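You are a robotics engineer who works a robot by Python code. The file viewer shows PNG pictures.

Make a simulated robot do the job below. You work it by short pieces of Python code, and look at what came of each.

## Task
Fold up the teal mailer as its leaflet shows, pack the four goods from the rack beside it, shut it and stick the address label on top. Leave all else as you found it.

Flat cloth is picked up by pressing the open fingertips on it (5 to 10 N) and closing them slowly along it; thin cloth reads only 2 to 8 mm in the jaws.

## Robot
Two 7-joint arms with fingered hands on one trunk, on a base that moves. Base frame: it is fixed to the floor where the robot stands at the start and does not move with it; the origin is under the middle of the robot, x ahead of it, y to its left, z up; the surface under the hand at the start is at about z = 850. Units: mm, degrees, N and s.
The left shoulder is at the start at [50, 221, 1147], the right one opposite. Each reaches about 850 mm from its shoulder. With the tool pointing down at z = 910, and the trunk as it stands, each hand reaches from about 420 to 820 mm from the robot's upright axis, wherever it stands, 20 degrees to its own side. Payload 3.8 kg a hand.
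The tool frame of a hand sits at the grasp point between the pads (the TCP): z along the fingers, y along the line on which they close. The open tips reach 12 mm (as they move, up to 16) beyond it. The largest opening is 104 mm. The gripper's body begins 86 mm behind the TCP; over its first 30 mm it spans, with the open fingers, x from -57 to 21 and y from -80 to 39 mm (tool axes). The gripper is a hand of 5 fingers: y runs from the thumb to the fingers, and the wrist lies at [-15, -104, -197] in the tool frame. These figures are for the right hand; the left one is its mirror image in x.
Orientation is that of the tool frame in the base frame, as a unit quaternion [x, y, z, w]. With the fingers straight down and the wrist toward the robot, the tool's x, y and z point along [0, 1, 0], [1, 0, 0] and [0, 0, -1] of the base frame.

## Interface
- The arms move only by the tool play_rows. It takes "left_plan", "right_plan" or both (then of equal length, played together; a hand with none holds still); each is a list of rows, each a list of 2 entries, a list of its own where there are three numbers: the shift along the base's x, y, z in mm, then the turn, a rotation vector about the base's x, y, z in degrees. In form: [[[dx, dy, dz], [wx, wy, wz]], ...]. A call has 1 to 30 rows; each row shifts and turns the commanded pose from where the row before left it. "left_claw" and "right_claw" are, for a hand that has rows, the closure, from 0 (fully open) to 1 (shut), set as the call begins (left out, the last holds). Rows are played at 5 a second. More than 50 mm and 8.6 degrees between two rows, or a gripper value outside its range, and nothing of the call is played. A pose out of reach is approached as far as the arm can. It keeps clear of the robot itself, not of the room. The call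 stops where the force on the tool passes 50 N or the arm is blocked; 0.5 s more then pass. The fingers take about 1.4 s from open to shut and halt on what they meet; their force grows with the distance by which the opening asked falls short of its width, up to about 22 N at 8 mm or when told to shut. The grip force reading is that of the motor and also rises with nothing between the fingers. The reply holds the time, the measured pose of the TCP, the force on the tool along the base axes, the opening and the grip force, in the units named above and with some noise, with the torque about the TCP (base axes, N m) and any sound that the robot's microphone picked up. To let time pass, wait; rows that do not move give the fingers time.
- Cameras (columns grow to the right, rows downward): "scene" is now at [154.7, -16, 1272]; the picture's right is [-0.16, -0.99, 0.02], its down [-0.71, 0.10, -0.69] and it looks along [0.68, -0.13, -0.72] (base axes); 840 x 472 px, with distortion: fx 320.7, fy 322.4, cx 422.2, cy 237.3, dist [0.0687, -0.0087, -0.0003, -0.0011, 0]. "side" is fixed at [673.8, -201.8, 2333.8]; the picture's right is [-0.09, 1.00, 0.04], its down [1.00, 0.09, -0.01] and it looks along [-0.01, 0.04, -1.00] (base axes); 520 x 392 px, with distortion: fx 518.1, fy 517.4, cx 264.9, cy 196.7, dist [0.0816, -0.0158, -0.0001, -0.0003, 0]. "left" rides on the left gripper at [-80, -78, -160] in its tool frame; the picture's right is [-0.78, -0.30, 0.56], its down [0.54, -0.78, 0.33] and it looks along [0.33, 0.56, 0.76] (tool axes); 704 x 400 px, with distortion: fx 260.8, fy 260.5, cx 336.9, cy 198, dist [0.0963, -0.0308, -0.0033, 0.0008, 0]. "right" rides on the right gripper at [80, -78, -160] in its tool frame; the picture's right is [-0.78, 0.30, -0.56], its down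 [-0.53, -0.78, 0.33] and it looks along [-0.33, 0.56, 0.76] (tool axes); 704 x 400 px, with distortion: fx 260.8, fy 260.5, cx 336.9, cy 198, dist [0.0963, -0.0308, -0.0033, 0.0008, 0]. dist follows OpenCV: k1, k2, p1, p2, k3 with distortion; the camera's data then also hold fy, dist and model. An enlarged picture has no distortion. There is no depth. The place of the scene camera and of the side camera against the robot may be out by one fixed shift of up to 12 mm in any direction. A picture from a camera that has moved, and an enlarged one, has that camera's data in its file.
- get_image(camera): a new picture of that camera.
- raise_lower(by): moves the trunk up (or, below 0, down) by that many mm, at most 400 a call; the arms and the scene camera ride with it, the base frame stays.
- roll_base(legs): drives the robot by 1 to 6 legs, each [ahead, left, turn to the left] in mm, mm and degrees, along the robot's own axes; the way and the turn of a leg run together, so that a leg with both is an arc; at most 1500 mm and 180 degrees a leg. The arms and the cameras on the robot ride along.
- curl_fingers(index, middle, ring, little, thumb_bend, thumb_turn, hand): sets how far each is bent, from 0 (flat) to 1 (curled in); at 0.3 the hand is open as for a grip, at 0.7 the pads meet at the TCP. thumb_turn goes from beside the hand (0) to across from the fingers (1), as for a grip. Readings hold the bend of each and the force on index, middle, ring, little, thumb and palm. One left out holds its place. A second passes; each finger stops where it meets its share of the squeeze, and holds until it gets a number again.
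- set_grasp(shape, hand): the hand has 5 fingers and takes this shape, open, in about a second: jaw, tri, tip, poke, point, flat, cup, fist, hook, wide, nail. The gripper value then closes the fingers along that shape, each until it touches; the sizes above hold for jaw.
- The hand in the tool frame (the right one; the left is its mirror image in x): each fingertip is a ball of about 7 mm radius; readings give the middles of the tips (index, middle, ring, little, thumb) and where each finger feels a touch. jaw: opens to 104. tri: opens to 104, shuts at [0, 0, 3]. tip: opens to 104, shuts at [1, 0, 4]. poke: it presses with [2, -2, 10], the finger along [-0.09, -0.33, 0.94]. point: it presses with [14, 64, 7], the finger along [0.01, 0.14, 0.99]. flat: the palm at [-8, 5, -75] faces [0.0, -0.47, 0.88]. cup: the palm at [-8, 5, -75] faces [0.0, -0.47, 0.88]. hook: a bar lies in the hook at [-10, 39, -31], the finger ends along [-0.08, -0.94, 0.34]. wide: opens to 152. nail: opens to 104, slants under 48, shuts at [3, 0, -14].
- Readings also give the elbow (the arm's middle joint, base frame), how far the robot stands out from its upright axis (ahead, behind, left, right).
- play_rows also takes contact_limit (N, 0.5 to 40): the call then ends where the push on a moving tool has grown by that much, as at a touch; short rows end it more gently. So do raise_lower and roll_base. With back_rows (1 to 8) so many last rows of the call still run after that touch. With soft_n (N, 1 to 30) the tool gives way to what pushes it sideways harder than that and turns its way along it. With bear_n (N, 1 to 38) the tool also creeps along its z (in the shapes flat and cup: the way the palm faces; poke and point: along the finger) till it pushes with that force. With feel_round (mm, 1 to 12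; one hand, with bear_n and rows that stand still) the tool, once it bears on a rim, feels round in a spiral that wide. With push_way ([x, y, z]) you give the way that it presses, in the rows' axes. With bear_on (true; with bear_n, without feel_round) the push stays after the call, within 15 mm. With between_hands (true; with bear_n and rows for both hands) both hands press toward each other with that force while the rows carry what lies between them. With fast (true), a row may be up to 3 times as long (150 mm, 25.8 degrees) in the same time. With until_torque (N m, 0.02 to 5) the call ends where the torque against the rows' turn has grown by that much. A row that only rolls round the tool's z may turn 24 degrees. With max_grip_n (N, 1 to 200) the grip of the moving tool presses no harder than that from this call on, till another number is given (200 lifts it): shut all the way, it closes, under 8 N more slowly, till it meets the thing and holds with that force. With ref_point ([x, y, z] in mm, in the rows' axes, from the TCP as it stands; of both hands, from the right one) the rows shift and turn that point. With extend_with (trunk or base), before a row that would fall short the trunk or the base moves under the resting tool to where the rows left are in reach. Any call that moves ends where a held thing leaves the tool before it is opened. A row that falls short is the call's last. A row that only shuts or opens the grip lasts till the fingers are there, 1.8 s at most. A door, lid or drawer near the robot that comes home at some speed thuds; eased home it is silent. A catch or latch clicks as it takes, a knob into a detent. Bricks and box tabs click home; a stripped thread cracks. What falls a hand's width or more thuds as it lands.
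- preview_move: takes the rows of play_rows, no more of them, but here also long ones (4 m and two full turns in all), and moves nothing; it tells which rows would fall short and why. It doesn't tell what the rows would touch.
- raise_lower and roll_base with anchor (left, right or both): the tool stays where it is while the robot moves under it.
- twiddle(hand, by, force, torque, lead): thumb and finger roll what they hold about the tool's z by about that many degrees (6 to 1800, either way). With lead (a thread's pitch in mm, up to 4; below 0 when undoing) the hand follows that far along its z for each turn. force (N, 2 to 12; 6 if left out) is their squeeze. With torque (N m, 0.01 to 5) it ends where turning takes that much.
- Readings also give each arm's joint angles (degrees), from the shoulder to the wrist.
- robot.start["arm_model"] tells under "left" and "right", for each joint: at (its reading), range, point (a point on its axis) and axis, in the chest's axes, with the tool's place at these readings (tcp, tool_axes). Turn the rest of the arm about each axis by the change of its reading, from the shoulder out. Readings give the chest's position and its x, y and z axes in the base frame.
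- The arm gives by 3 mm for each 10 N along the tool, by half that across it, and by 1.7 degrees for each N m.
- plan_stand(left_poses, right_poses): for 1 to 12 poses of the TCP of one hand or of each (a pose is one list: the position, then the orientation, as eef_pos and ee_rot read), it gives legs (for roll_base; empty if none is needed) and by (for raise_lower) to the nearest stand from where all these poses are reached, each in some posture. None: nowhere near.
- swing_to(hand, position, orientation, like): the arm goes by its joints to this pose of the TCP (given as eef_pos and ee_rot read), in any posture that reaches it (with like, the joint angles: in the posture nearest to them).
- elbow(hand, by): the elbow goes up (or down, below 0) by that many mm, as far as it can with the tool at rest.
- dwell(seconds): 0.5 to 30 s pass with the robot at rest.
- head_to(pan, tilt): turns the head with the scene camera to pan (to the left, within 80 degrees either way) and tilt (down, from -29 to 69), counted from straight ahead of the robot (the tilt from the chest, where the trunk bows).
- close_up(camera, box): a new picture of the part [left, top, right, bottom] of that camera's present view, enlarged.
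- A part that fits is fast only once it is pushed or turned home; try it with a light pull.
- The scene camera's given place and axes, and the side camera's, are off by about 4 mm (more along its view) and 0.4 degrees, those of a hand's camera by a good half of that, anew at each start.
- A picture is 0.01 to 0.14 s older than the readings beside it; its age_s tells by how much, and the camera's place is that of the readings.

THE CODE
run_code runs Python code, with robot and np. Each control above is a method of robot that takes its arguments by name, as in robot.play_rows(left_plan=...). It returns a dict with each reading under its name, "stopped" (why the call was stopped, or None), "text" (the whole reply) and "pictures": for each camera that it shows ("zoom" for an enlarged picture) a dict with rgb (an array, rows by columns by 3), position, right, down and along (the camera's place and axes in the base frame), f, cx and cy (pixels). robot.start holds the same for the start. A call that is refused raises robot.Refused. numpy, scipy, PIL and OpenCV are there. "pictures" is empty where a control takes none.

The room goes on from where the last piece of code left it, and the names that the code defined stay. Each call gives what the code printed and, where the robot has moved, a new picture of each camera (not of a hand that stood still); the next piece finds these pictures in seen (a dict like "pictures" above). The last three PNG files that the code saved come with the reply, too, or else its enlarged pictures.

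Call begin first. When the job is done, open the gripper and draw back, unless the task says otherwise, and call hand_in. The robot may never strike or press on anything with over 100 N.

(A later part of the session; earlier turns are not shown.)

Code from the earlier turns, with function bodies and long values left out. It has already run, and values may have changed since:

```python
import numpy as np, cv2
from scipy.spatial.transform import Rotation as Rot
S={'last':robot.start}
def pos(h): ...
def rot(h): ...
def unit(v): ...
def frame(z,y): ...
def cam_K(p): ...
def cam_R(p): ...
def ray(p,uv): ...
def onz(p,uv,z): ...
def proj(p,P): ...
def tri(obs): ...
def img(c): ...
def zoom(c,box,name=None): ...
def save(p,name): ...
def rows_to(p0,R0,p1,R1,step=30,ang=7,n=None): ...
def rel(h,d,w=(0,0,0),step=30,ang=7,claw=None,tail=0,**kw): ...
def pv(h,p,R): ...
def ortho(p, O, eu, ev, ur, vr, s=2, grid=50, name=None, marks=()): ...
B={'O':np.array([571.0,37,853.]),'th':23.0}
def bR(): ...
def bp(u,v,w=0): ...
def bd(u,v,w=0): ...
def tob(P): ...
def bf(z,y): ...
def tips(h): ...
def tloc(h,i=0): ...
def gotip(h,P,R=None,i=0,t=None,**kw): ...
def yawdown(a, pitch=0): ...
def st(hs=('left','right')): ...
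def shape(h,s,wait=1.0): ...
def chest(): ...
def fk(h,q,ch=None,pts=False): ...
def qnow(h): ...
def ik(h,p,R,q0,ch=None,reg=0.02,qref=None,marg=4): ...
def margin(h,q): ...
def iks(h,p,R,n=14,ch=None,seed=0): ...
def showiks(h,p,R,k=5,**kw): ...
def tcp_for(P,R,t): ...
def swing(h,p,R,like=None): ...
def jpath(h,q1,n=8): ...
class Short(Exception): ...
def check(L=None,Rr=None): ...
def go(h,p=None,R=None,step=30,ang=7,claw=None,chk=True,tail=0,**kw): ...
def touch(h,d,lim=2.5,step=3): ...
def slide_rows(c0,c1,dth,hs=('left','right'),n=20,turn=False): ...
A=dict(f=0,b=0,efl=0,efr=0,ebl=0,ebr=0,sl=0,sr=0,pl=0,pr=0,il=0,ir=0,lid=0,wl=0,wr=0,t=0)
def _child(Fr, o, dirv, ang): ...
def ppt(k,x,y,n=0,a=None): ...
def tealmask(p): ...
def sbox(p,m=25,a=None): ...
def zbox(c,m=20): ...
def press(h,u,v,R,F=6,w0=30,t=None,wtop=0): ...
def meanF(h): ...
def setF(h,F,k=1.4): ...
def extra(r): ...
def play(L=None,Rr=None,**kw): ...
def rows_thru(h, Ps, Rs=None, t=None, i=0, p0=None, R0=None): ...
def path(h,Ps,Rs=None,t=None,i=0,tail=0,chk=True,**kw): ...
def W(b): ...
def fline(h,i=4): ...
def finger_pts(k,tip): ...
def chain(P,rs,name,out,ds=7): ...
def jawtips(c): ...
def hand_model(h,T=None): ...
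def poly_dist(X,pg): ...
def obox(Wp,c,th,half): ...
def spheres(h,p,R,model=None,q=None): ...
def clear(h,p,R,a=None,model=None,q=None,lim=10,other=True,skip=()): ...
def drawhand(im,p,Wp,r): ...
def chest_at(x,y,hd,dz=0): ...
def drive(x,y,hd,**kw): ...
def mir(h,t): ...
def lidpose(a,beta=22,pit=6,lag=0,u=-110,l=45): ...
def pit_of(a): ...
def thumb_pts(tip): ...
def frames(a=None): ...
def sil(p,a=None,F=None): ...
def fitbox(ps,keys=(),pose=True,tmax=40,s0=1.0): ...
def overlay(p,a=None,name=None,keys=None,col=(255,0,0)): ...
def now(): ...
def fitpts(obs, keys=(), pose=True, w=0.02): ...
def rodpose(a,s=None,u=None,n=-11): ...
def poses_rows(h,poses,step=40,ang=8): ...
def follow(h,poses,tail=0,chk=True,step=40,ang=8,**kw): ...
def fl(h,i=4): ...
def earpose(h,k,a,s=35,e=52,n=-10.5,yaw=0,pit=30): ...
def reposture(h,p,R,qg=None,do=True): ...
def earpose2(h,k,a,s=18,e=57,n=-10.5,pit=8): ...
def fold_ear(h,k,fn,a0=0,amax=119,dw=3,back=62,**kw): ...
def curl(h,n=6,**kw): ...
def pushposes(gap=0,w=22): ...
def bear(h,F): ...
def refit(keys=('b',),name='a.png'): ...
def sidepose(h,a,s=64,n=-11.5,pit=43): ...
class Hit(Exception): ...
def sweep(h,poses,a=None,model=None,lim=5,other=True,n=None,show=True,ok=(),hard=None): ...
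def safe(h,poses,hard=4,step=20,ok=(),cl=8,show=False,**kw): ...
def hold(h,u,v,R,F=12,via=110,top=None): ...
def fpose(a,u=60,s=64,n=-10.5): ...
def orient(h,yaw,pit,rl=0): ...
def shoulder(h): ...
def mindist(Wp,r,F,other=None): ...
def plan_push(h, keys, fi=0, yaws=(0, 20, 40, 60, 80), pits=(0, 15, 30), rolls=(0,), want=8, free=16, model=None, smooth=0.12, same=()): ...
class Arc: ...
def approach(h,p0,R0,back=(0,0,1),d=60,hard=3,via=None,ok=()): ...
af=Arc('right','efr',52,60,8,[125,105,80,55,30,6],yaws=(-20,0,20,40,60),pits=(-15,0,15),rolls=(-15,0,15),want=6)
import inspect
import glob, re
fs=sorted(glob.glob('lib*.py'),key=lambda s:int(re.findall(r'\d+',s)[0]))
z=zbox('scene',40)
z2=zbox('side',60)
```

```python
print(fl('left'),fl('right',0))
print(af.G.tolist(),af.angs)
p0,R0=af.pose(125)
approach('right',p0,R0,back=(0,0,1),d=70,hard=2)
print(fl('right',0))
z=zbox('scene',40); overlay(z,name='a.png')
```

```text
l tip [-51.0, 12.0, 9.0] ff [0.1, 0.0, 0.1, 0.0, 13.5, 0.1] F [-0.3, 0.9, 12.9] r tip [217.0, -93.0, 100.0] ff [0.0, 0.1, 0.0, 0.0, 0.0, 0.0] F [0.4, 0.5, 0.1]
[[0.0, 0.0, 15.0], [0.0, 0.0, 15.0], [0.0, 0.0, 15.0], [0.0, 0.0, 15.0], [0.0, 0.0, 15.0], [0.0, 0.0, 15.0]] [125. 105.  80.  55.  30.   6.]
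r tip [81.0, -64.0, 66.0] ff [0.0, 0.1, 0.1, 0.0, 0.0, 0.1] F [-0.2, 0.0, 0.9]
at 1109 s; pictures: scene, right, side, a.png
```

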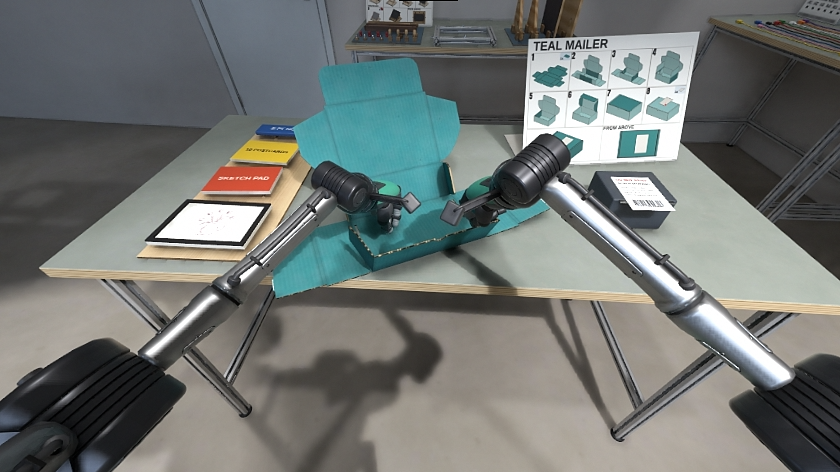

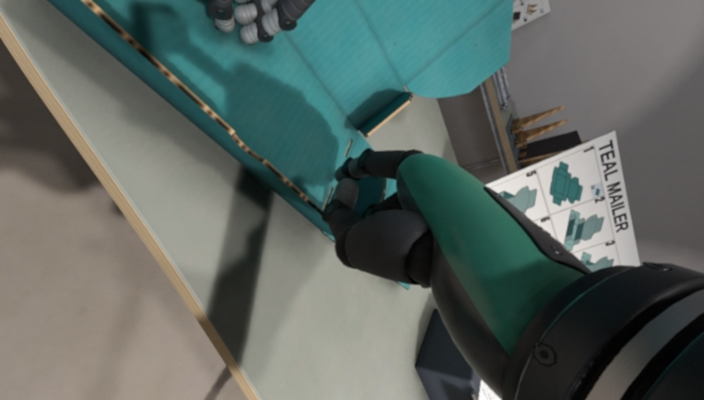

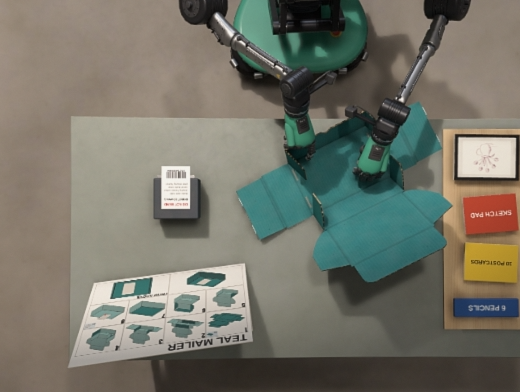

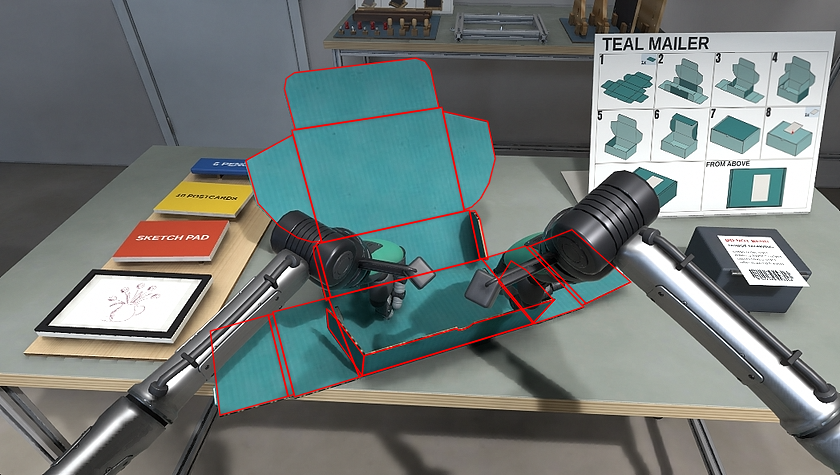

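```python
af.run(125,6,parts=5)
A['efr']=8
safe('right',[(pos('right')+bd(0,6,0),rot('right')),(pos('right')+bd(0,10,60),rot('right'))],hard=-3,step=10)
z=zbox('scene',40); z2=zbox('side',30); fitbox([z,z2],['f','efr','b']); overlay(z,name='a.png'); overlay(z2,name='b.png')
```

```text
101 r tip [104.0, -55.0, 73.0] ff [0.0, 0.0, 0.0, 0.0, 0.0, 0.1] F [-0.1, -0.1, -0.1] hold 13.9
  77 r tip [127.0, -50.0, 71.0] ff [0.3, 0.0, 0.0, 0.0, 0.0, 0.0] F [-0.2, -0.4, 0.1] hold 14.2
  54 r tip [153.0, -60.0, 71.0] ff [0.3, 0.0, 0.0, 0.0, 0.0, 0.0] F [0.0, 0.3, -0.2] hold 14.3
  30 r tip [170.0, -72.0, 64.0] ff [0.3, 0.0, 0.2, 0.0, 0.0, 0.0] F [-0.2, 0.2, 0.0] hold 13.9
  6 r tip [181.0, -93.0, 53.0] ff [0.5, 0.0, 0.1, 0.0, 0.1, 0.1] F [0.0, 0.4, 0.4] hold 14.2
fit [558.1  68.5 853. ] 31.2 {'f': 57.4, 'efr': 22.1, 'b': 54.4} 8394 1s
at 1125 s; pictures: scene, right, left, side, a.png, b.png
```

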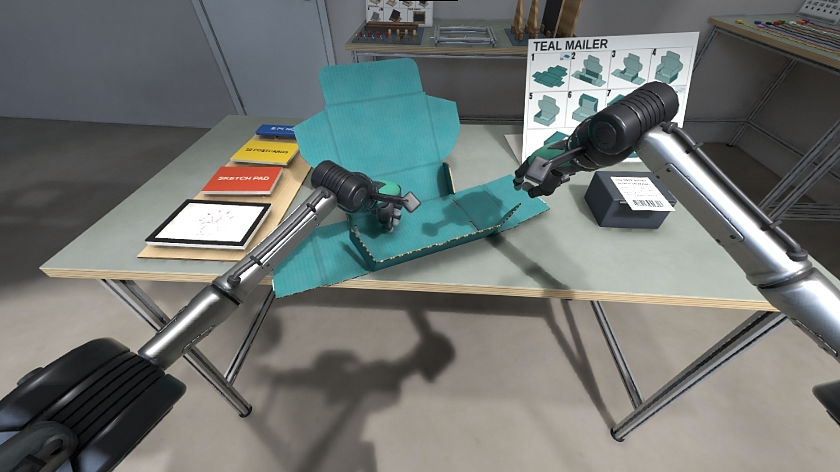

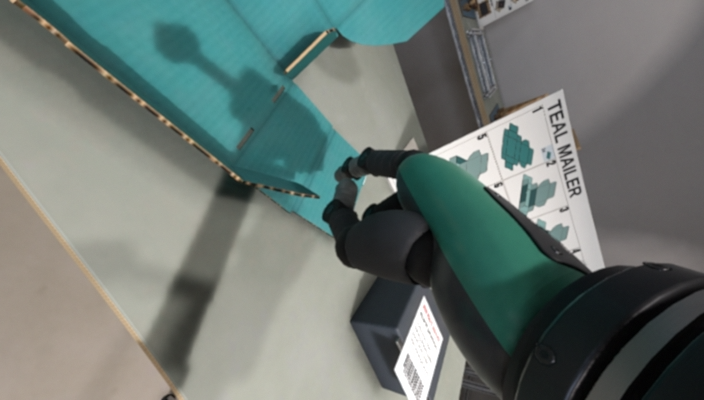

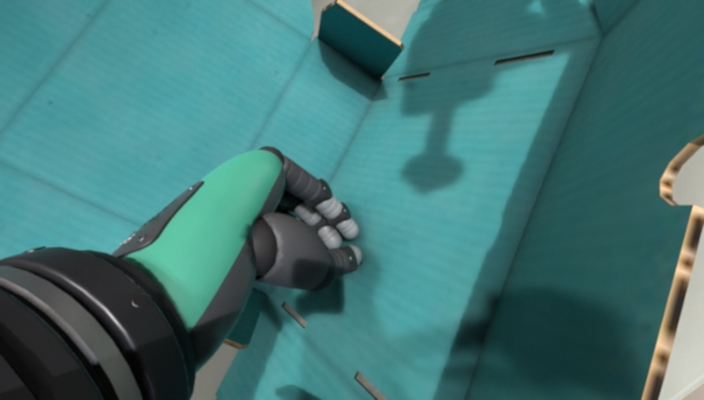

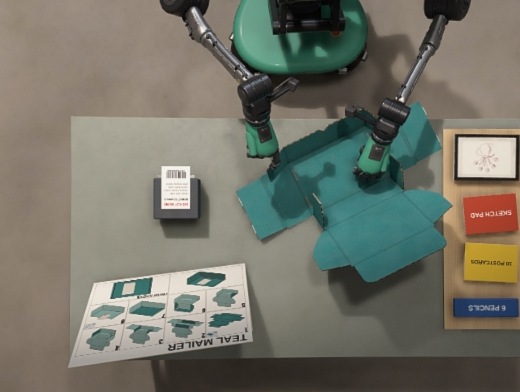

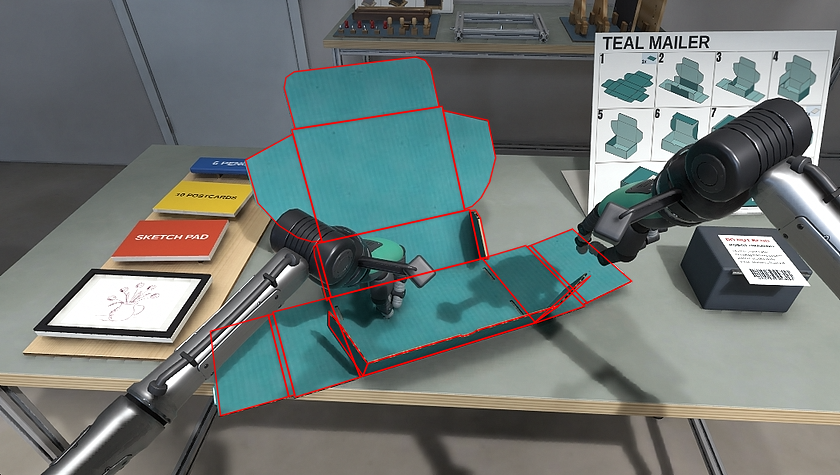

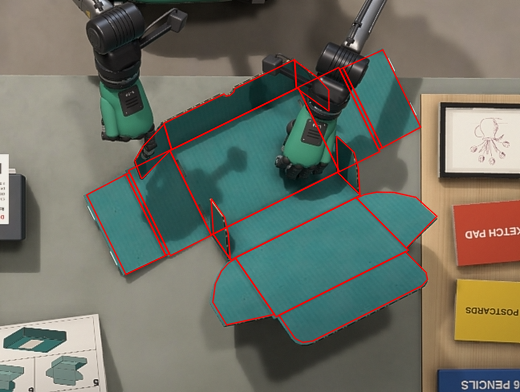

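```python
af=Arc('right','efr',56,34,8.5,[38,25,10,-4],pits=(0,15,30),yaws=(-20,0,20,40))
p0,R0=af.pose(38)
approach('right',p0,R0,back=(0,0.1,1),d=60,hard=1)
af.run(38,-3,parts=3)
A['efr']=4
safe('right',[(pos('right')+bd(0,8,0),rot('right')),(pos('right')+bd(0,14,75),rot('right'))],hard=-5,step=10)
z=zbox('scene',40); z2=zbox('side',30); fitbox([z,z2],['f','efr','b']); overlay(z,name='a.png'); overlay(z2,name='b.png')
```

```text
(-20, 0, 0) c11 e0 m32 | (-20, 0, 0) c11 e0 m33 | (-20, 0, 0) c9 e0 m33 | (-20, 0, 0) c9 e0 m34
  23 r tip [151.0, -93.0, 60.0] ff [0.3, 0.0, 0.0, 0.0, 0.0, 0.1] F [-0.1, 0.3, -0.0] hold 13.7
  9 r tip [155.0, -99.0, 54.0] ff [0.6, 0.1, 0.0, 0.0, 0.0, 0.0] F [-0.5, 0.7, 0.4] hold 13.6
  -3 r tip [157.0, -106.0, 51.0] ff [0.7, 0.1, 0.1, 0.0, 0.1, 0.0] F [-0.2, 0.2, 0.4] hold 13.8
fit [557.   68.1 853. ] 31.3 {'f': 55.3, 'efr': 16.7, 'b': 54.2} 8141 1s
at 1139 s; pictures: scene, right, side, a.png, b.png
```

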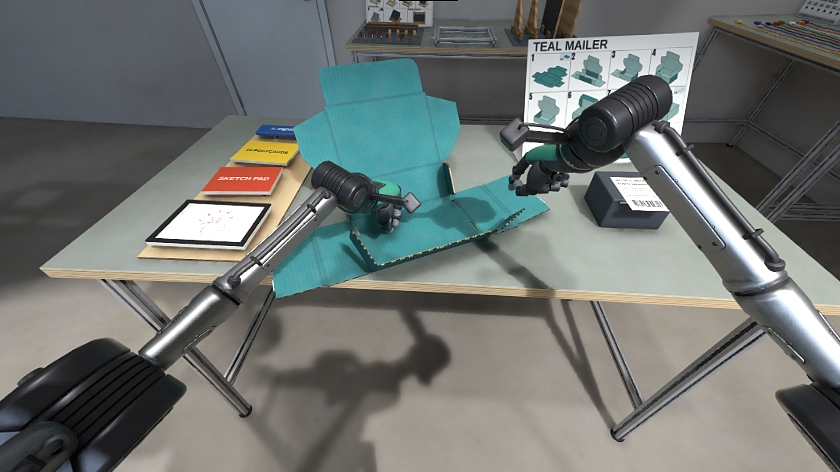

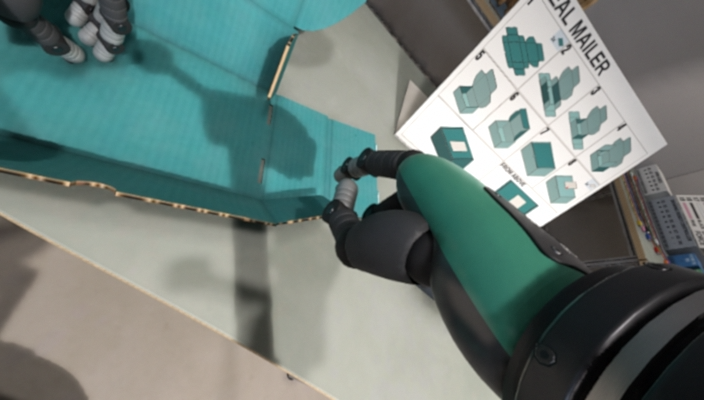

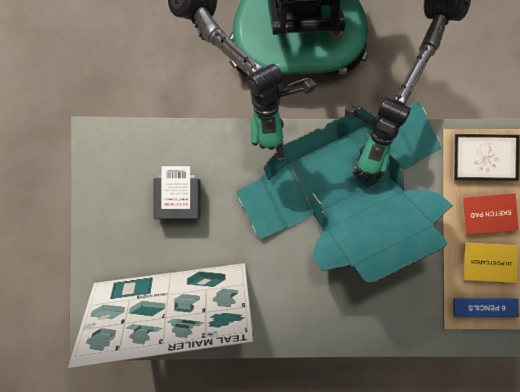

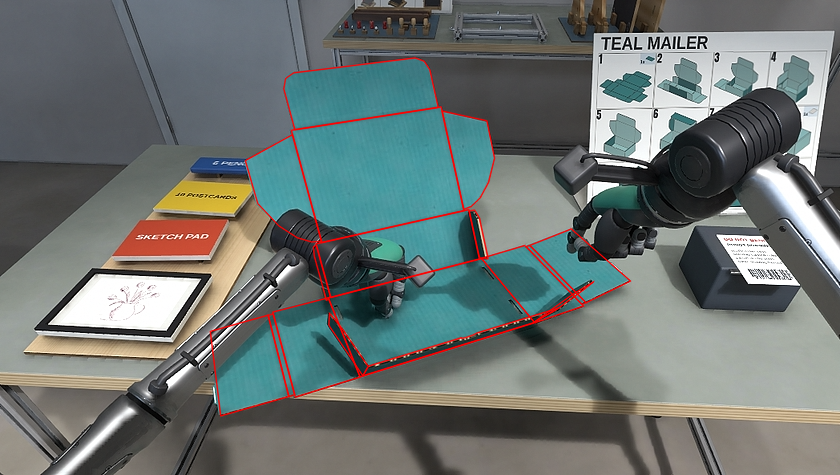

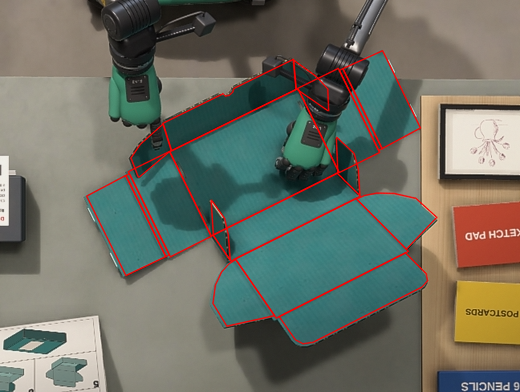

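```python
af=Arc('right','efr',30,62,8.5,[30,18,5,-9],pits=(0,15,30),yaws=(-20,0,20,40))
p0,R0=af.pose(30)
approach('right',p0,R0,back=(0,0.1,1),d=60,hard=1)
af.run(30,-8,parts=3,fmax=3)
A['efr']=4
safe('right',[(pos('right')+bd(0,8,2),rot('right')),(pos('right')+bd(0,14,90),rot('right'))],hard=-9,step=10)
z=zbox('scene',40); z2=zbox('side',30); fitbox([z,z2],['f','efr','b']); overlay(z,name='a.png')
ab=Arc('right','ebr',35,64,8.5,[122,104,85,65,45,25,10,-8],pits=(0,15,30),yaws=(-20,0,20,40,60),rolls=(-15,0,15))
```

```text
(20, 0, 0) c-3 e0 m40 | (20, 15, 0) c1 e0 m52 | (20, 15, 0) c1 e0 m53 | (20, 30, 0) c2 e0 m49
Traceback (most recent call last):
  File "code105", line 3, in <module>
    approach('right',p0,R0,back=(0,0.1,1),d=60,hard=1)
    ~~~~~~~~^^^^^^^^^^^^^^^^^^^^^^^^^^^^^^^^^^^^^^^^^^
Hit: [(-2.9, 'thumb', 'efr')]
at 1139 s; pictures: none, as the robot has not moved
```

```python
af=Arc('right','efr',48,64,8.5,[30,18,5,-12],pits=(0,15,30),yaws=(-20,0,20,40))
p0,R0=af.pose(30)
approach('right',p0,R0,back=(0,0.1,1),d=60,hard=1)
af.run(30,-12,parts=3,fmax=3)
A['efr']=4
safe('right',[(pos('right')+bd(0,8,2),rot('right')),(pos('right')+bd(0,14,90),rot('right'))],hard=-15,step=10)
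z=zbox('scene',40); z2=zbox('side',30); fitbox([z,z2],['f','efr','b']); overlay(z,name='a.png')
ab=Arc('right','ebr',35,64,8.5,[122,104,85,65,45,25,10,-8],pits=(0,15,30),yaws=(-20,0,20,40,60),rolls=(-15,0,15))
```

```text
(20, 0, 0) c12 e0 m38 | (20, 0, 0) c11 e0 m38 | (20, 0, 0) c12 e0 m39 | (20, 0, 0) c13 e0 m39
  16 r tip [182.0, -88.0, 54.0] ff [0.2, 0.1, 0.0, 0.0, 0.1, 0.0] F [0.1, 0.1, 0.0] hold 14.2
  2 r tip [186.0, -99.0, 47.0] ff [0.7, 0.0, 0.0, 0.0, 0.0, 0.0] F [-0.5, 0.3, 0.4] hold 13.8
  -12 r tip [187.0, -111.0, 35.0] ff [1.9, 0.0, 0.0, 0.1, 0.1, 0.0] F [-0.3, 1.5, 0.6] hold 14.1
fit [557.6  67.  853. ] 31.3 {'f': 53.5, 'efr': -1.6, 'b': 53.8} 10876 1s
(-20, 30, 15) c14 e0 m31 | (-20, 30, 15) c6 e0 m34 | (-20, 30, 15) c11 e0 m36 | (-20, 30, 15) c16 e0 m38 | (-20, 30, 15) c20 e0 m38 | (-20, 30, 15) c18 e0 m36 | (-20, 30, 15) c14 e0 m34 | (-20, 30, 15) c8 e0 m30
at 1155 s; pictures: scene, right, side, a.png
```

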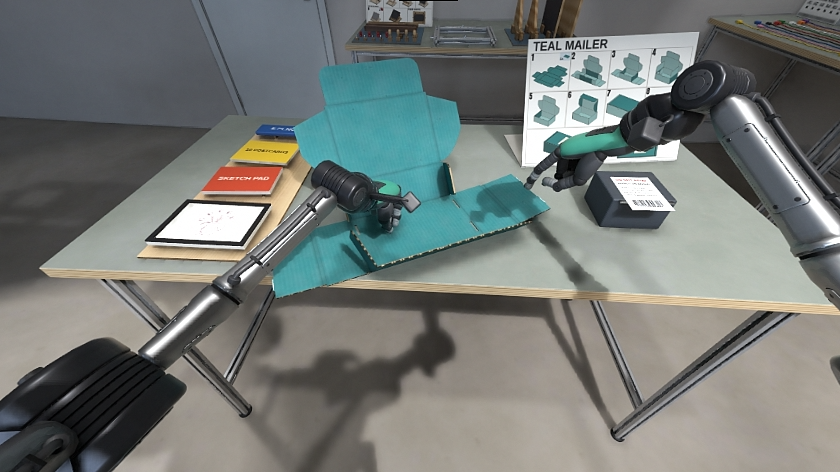

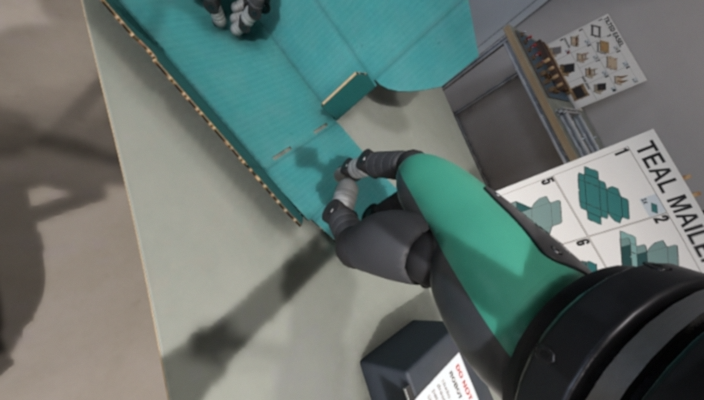

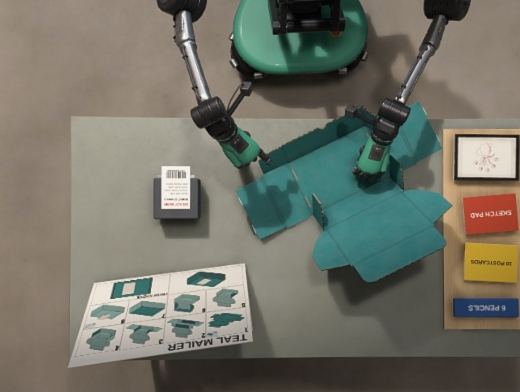

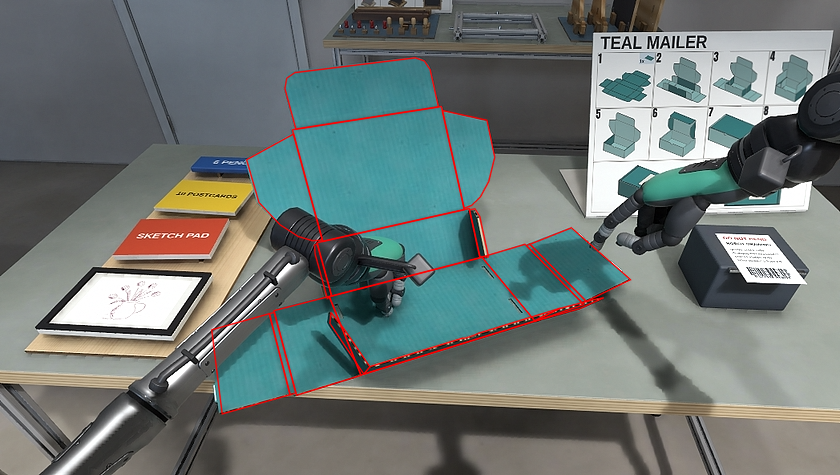

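```python
p0,R0=ab.pose(122)
via=[(pos('right')+[0,0,25],rot('right'))]
approach('right',p0,R0,back=(0,-0.5,1),d=70,hard=2,via=via)
ab.run(122,-8,parts=6,fmax=3)
A['ebr']=2
safe('right',[(pos('right')+bd(0,-8,4),rot('right')),(pos('right')+bd(0,-50,90),rot('right'))],hard=-15,step=10)
z=zbox('scene',40); z2=zbox('side',30); fitbox([z,z2],['f','ebr','b']); overlay(z,name='a.png')
```

```text
Traceback (most recent call last):
  File "code107", line 3, in <module>
    approach('right',p0,R0,back=(0,-0.5,1),d=70,hard=2,via=via)
    ~~~~~~~~^^^^^^^^^^^^^^^^^^^^^^^^^^^^^^^^^^^^^^^^^^^^^^^^^^^
Hit: [(-18.9, 'camera', 'OTHER'), (-20.1, 'camera', 'OTHER')]
at 1155 s; pictures: none, as the robot has not moved
```

```python
print(tob(tips('right')[0]).round(), ab.pt(122).round())
for back in [(0.3,0,1),(0,0,1),(0.5,-0.2,1)]:
    print(back); sweep('right',[(pos('right')+[0,0,25],rot('right')),(p0+bd(*unit(back))*70,R0),(p0,R0)],lim=25)
ab2=Arc('right','ebr',35,64,8.5,[122,104,85,65,45,25,10,-8],pits=(0,15,30),yaws=(0,20,40,60),rolls=(-15,0,15))
```

```text
[187. -99. 126.] [81. 63. 58.]
(0.3, 0, 1)
 leg 0 ikerr 0.0 q [57, 37, -24, 81, 66, -85, -24] []
 leg 1 ikerr 0.0 q [48, 11, -39, 81, -12, -57, 32] [(-39.0, 'camera', 'OTHER'), (24.1, 'index', 'ebr')]
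 leg 2 ikerr 0.0 q [44, 8, -42, 75, -21, -51, 40] [(-35.3, 'camera', 'OTHER'), (4.9, 'index', 'ebr'), (9.0, 'wrist', 'OTHER'), (21.5, 'wrist', 'f'), (23.2, 'forearm', 'OTHER')]
(0, 0, 1)
 leg 0 ikerr 0.0 q [57, 37, -24, 81, 66, -85, -24] []
 leg 1 ikerr 0.0 q [48, 10, -41, 82, -14, -59, 34] [(-30.9, 'camera', 'OTHER'), (13.3, 'wrist', 'OTHER')]
 leg 2 ikerr 0.0 q [44, 9, -43, 75, -20, -51, 41] [(-31.8, 'camera', 'OTHER'), (5.0, 'wrist', 'OTHER'), (16.6, 'index', 'ebr'), (19.2, 'forearm', 'OTHER'), (21.5, 'wrist', 'f')]
(0.5, -0.2, 1)
 leg 0 ikerr 0.0 q [57, 37, -24, 81, 66, -85, -24] []
 leg 1 ikerr 0.0 q [45, 13, -38, 84, -12, -57, 31] [(-41.2, 'camera', 'OTHER'), (19.7, 'index', 'ebr')]
 leg 2 ikerr 0.0 q [43, 8, -41, 75, -21, -51, 39] [(-36.5, 'camera', 'OTHER'), (-1.7, 'index', 'ebr'), (9.1, 'wrist', 'OTHER'), (21.5, 'wrist', 'f'), (23.3, 'forearm', 'OTHER')]
(0, 30, 15) c18 e0 m31 | (0, 30, 15) c4 e0 m34 | (0, 30, 15) c8 e0 m36 | (0, 30, 15) c14 e0 m38 | (0, 30, 15) c18 e0 m39 | (0, 30, 15) c15 e0 m38 | (0, 15, 15) c20 e0 m34 | (0, 15, 15) c19 e0 m30
at 1155 s; pictures: none, as the robot has not moved
```

```python
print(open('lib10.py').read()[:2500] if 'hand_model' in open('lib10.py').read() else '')
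M=hand_model('right'); oth=spheres('left',pos('left'),rot('left'),None,qnow('left'))
for arc in (ab,ab2):
    p0,R0=arc.pose(122); Wp=p0+R0.apply(M[0]); d=mindist(Wp,M[1],frames(),oth); print(d.min(),M[2][d.argmin()], clear('right',p0,R0,lim=20))
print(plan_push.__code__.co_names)
```

```text
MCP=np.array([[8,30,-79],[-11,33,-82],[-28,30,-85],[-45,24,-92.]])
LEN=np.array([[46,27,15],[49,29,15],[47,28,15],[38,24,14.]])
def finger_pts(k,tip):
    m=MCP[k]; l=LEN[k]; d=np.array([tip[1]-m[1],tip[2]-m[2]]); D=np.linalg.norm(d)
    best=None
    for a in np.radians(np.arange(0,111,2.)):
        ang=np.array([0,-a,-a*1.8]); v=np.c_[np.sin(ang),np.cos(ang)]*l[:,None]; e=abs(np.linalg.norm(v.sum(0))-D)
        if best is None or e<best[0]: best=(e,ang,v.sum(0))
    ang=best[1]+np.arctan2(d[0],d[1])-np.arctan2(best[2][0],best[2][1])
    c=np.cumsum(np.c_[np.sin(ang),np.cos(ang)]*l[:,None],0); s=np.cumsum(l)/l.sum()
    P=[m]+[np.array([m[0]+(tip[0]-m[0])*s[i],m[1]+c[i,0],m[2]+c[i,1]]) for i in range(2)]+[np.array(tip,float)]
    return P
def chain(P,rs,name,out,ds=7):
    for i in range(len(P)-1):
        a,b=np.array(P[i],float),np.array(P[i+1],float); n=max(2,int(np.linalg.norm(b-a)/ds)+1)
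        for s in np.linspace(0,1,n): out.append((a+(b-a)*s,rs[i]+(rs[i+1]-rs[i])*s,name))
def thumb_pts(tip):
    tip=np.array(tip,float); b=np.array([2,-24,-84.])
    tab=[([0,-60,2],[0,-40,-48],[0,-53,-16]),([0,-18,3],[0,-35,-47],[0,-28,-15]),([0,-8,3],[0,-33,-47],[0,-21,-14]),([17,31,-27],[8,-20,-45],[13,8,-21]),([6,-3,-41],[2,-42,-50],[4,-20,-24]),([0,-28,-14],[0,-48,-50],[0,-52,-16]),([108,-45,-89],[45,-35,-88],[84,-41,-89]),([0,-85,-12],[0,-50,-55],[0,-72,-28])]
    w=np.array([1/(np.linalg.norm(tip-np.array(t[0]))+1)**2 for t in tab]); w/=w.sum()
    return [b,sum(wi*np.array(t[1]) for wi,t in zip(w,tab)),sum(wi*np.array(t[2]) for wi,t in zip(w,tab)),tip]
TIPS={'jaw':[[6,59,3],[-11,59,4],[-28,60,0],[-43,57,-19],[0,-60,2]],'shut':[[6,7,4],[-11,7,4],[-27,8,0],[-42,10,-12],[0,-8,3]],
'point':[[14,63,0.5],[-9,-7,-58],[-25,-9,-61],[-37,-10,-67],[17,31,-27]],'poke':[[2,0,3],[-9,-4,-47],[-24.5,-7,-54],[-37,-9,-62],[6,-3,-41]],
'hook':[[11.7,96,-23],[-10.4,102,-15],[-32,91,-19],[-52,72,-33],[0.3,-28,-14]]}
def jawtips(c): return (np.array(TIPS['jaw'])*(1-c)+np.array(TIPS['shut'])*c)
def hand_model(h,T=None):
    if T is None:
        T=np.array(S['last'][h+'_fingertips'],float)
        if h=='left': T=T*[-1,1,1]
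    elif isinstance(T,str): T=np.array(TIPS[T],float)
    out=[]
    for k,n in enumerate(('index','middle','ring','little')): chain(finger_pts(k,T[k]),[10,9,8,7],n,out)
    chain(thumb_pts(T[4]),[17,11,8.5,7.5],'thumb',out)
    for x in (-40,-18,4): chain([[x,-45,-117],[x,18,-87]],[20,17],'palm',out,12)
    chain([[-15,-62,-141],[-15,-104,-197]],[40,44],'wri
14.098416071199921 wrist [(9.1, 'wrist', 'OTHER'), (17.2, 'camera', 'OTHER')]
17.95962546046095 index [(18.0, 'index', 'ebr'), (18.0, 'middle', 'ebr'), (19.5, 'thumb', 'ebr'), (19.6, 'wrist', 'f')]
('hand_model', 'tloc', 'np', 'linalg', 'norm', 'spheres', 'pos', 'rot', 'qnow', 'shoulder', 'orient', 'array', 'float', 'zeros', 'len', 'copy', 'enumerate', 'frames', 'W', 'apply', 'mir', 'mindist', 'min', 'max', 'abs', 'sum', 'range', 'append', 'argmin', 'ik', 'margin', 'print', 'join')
at 1155 s; pictures: none, as the robot has not moved
```

```python
ab=ab2
p0,R0=ab.pose(122)
via=[(pos('right')+[0,0,25],rot('right'))]
approach('right',p0,R0,back=(0.05,-0.1,1),d=70,hard=4,via=via)
ab.run(122,-8,parts=6,fmax=3)
A['ebr']=2
safe('right',[(pos('right')+bd(0,-8,4),rot('right')),(pos('right')+bd(0,-50,90),rot('right'))],hard=-15,step=10)
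z=zbox('scene',40); z2=zbox('side',30); fitbox([z,z2],['f','ebr','b']); overlay(z,name='a.png')
```

```text
98 r tip [106.0, 52.0, 64.0] ff [0.1, 0.1, 0.0, 0.0, 0.0, 0.0] F [-0.0, 0.0, 0.1] hold 14.2
  75 r tip [131.0, 52.0, 67.0] ff [0.3, 0.0, 0.0, 0.0, 0.0, 0.0] F [-0.4, -0.2, -0.4] hold 14.0
  54 r tip [154.0, 58.0, 61.0] ff [0.1, 0.0, 0.0, 0.1, 0.1, 0.1] F [-0.4, -0.2, 0.3] hold 14.1
  33 r tip [170.0, 66.0, 52.0] ff [0.1, 0.0, 0.0, 0.1, 0.0, 0.0] F [0.2, -0.4, -0.0] hold 13.4
  13 r tip [183.0, 84.0, 40.0] ff [0.4, 0.1, 0.0, 0.0, 0.0, 0.0] F [-0.1, -0.3, 0.1] hold 13.9
  -8 r tip [188.0, 102.0, 29.0] ff [1.8, 0.0, 0.0, 0.0, 0.0, 0.1] F [-0.5, -1.4, 1.3] hold 13.6
fit [557.6  68.6 853. ] 31.1 {'f': 54.0, 'ebr': -1.0, 'b': 51.3} 11963 1s
at 1186 s; pictures: scene, right, side, a.png
```

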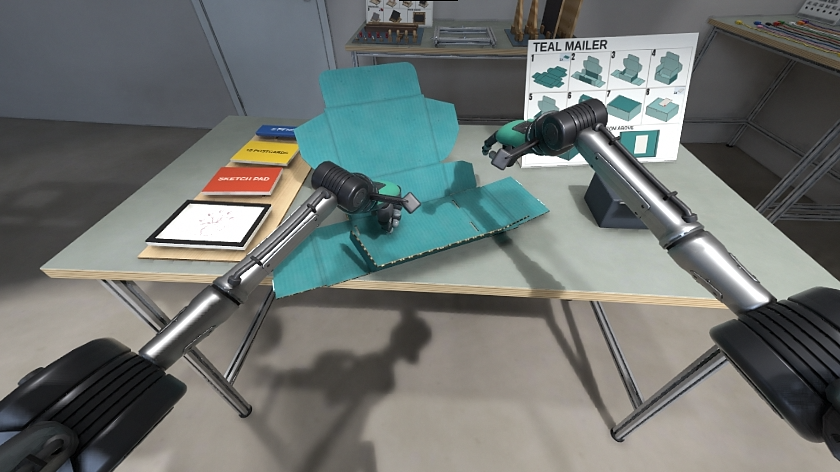

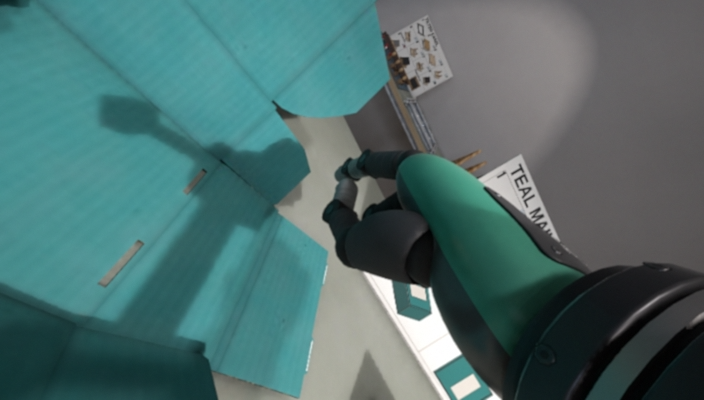

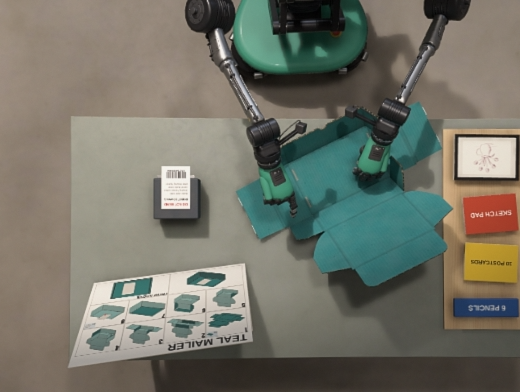

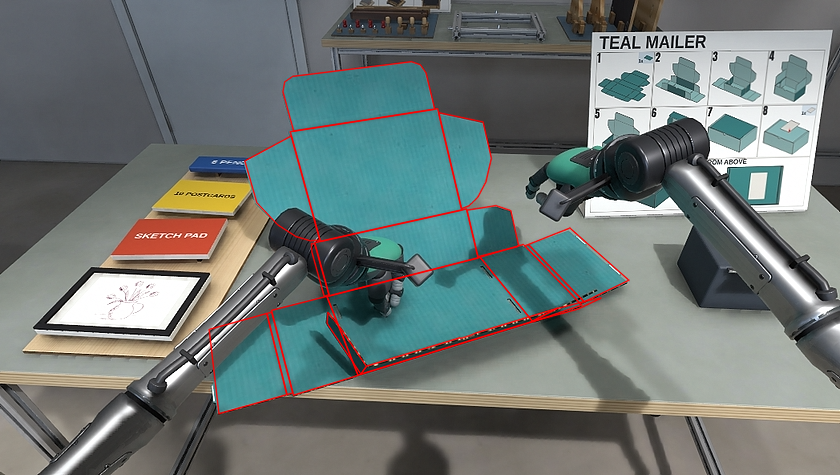

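```python
def basepose(yaw,pit):
    a=np.radians(yaw); p=np.radians(pit); f=np.array([np.cos(a),np.sin(a),0])
    return frame(f*np.sin(p)+np.array([0,0,-1])*np.cos(p), f*np.cos(p)+np.array([0,0,1])*np.sin(p))
safe('right',[(pos('right')+[-40,-20,40],rot('right')),(np.array([480,-230,1080.]),basepose(15,15))],step=30,cl=0,hard=15)
safe('left',[(pos('left')+[0,0,130],rot('left'))],hard=-3,step=15)
drive(-170,-20,8)
print(pos('left'),pos('right'))
z,z2=refit(('f','b','efl','ebl'))
def wallgrip(u,s,a=None,roll=0,k='f'):
    a=A[k] if a is None else a
    O,e1,e2,n=frames({k:a})[k]
    R=bf(-e2,n); R=Rot.from_rotvec(bd(*n)*roll,degrees=True)*R
    return W(O+u*e1+s*e2-1.5*n)-R.apply([0,-0.5,3]),R
for roll in (0,-15,15):
    p,R=wallgrip(-45,60,roll=roll); q,e=ik('left',p,R,qnow('left')); print(roll,q.round(),round(e,1),clear('left',p,R,model=hand_model('left',jawtips(0.55)),q=q,lim=20))
```

```text
base [-173.2, -18.6, 8.4] None stops so far: 1, the hardest at 53 N
[470.  139.2 984.5] [ 404.2 -209.4 1078.4]
fit [557.4  67.4 853. ] 31.1 {'f': 54.7, 'b': 50.7, 'efl': 76.9, 'ebl': 84.1} 12493 1s
0 [ 50.   1. -66.  78. -32. -89.  83.] 0.0 []
-15 [ 40.   8. -59.  89. -36. -74.  86.] 0.0 []
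15 [ 58.  -9. -72.  61. -27. -98.  80.] 0.0 []
at 1196 s; pictures: scene, right, left, side, a.png
```

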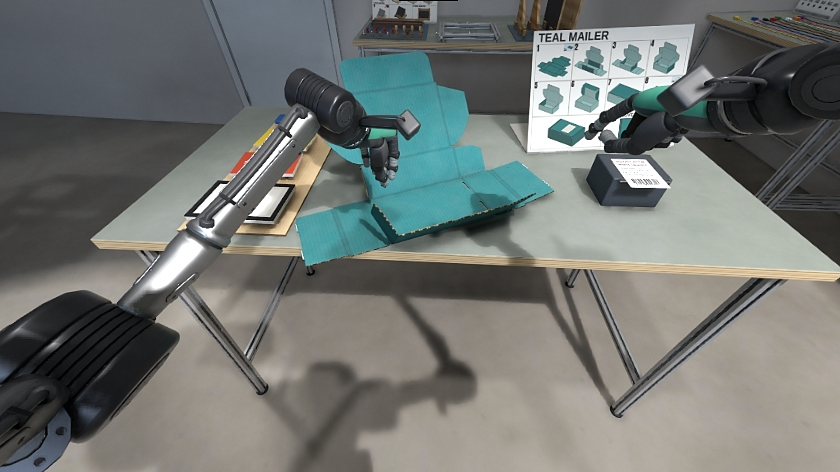

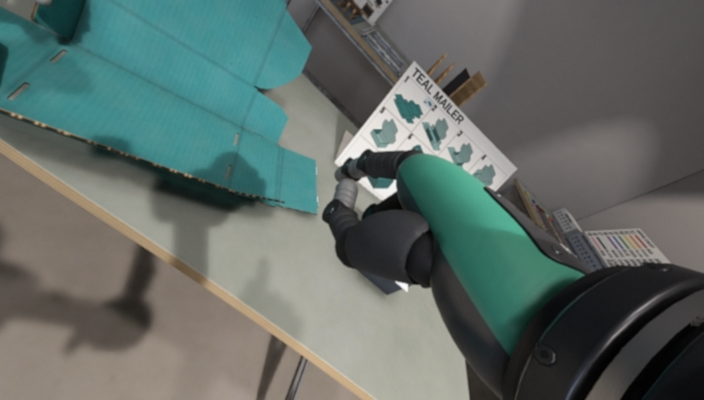

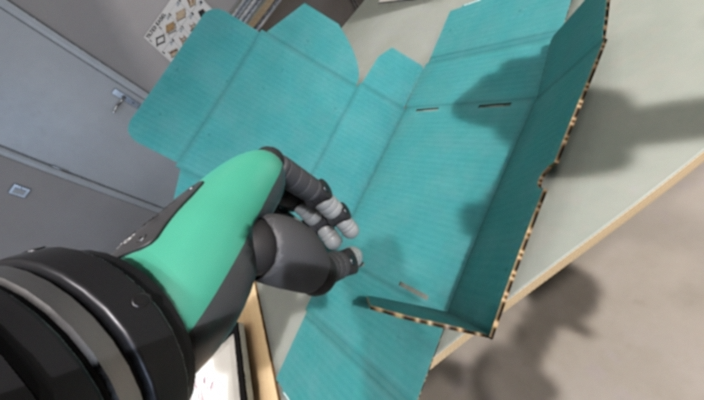

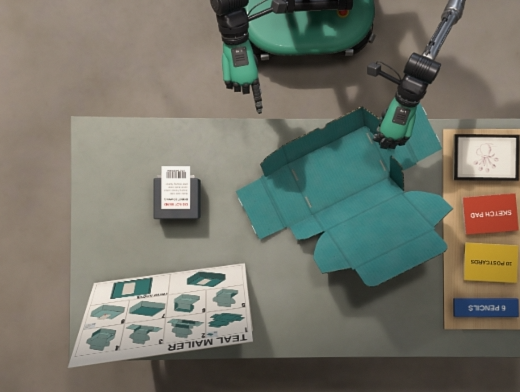

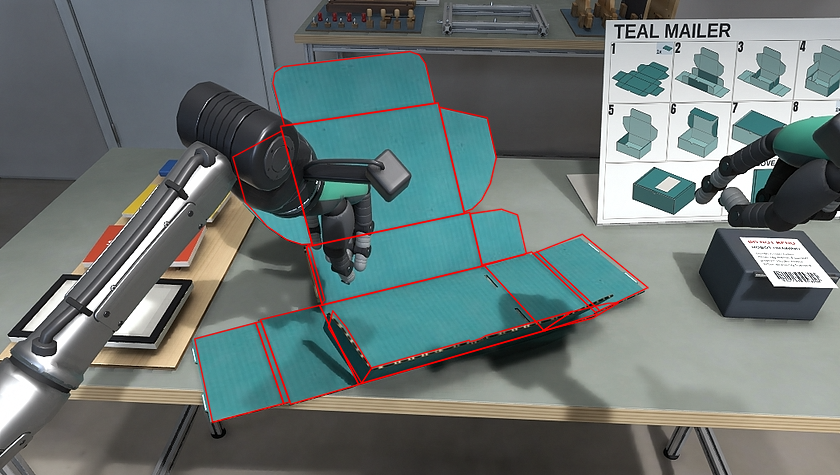

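```python
safe('left',[(pos('left')+[-30,30,70],rot('left')),(np.array([420,260,1090.]),basepose(-5,15))],step=30,cl=0,hard=15)
shape('right','jaw',0); shape('left','point',3)
rel('right',[0,0,0],claw=0.55,tail=8,max_grip_n=14)
print(S['last']['right_fingertips'],S['last']['left_fingertips'],S['last']['right_grip_width'])
for roll in (0,):
    p,R=wallgrip(40,60,roll=roll); q,e=ik('right',p,R,qnow('right')); print(roll,q.round(),round(e,1),clear('right',p,R,q=q,lim=20))
```

```text
[[6.3, 31.5, 4.1], [-10.3, 30.6, 4.1], [-27.3, 31.6, -0.4], [-42.8, 33.6, -11.4], [-0.8, -30.9, 2.4]] [[-14.3, 62.8, 0.6], [9.7, -6.8, -57.9], [25.3, -9.6, -63.0], [36.3, -9.3, -67.4], [-17.6, 31.9, -26.9]] 47.0
0 [ 30.  28. -30.  96.  22. -31.  14.] 0.0 []
at 1208 s; pictures: scene, right, left, side
```

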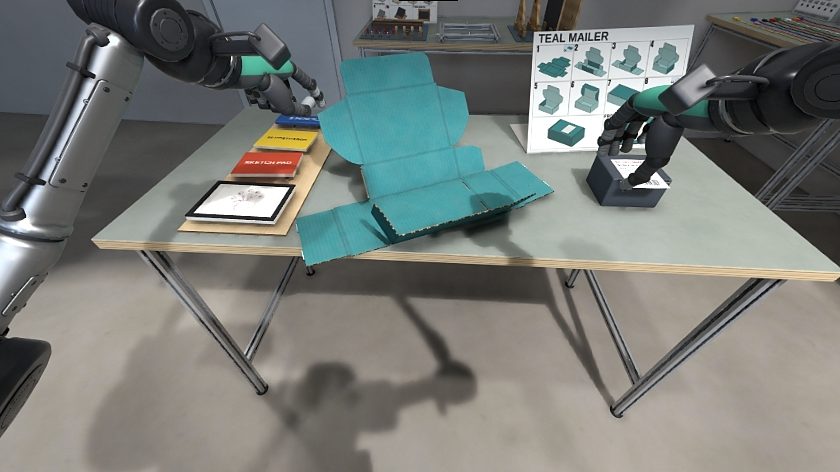

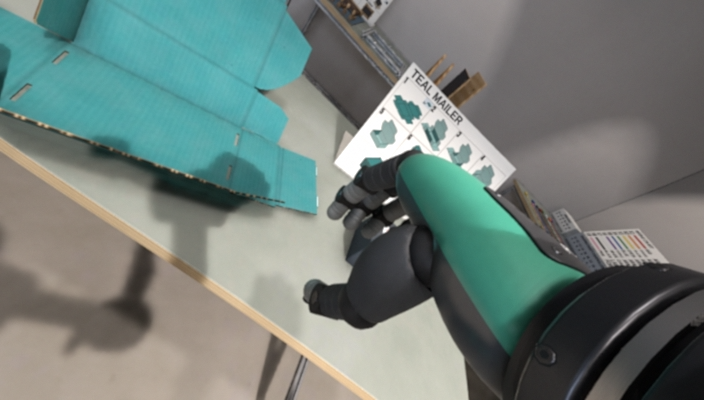

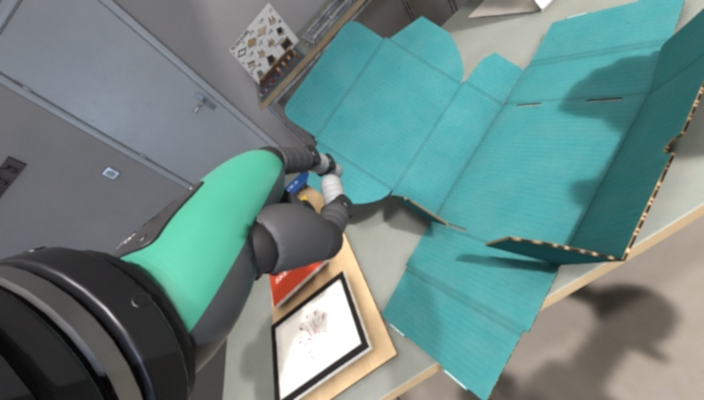

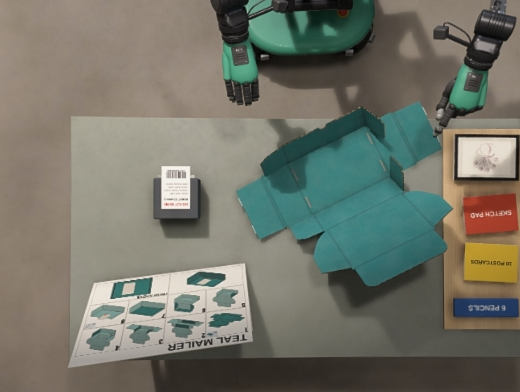

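```python
p,R=wallgrip(22,58)
pre=p-R.apply([0,0,60])
safe('right',[(pre+[0,0,40],R)],step=30,cl=0,hard=10)
safe('right',[(pre,R),(p,R)],step=12,hard=5)
rel('right',[0,0,0],claw=0.85,tail=4)
rel('right',[0,0,0],claw=1.0,tail=9)
print(fl('right'),S['last']['right_grip_width'],S['last']['right_gripper_force'])
z,z2=refit(('f',))
```

```text
r tip [24.0, -122.0, 45.0] ff [6.0, 5.0, 1.7, 1.0, 13.7, 0.1] F [-0.2, -0.0, 0.2] 0.0 14.2
fit [561.   63.3 853. ] 28.2 {'f': 54.6} 16197 1s
at 1219 s; pictures: scene, right, side, a.png
```

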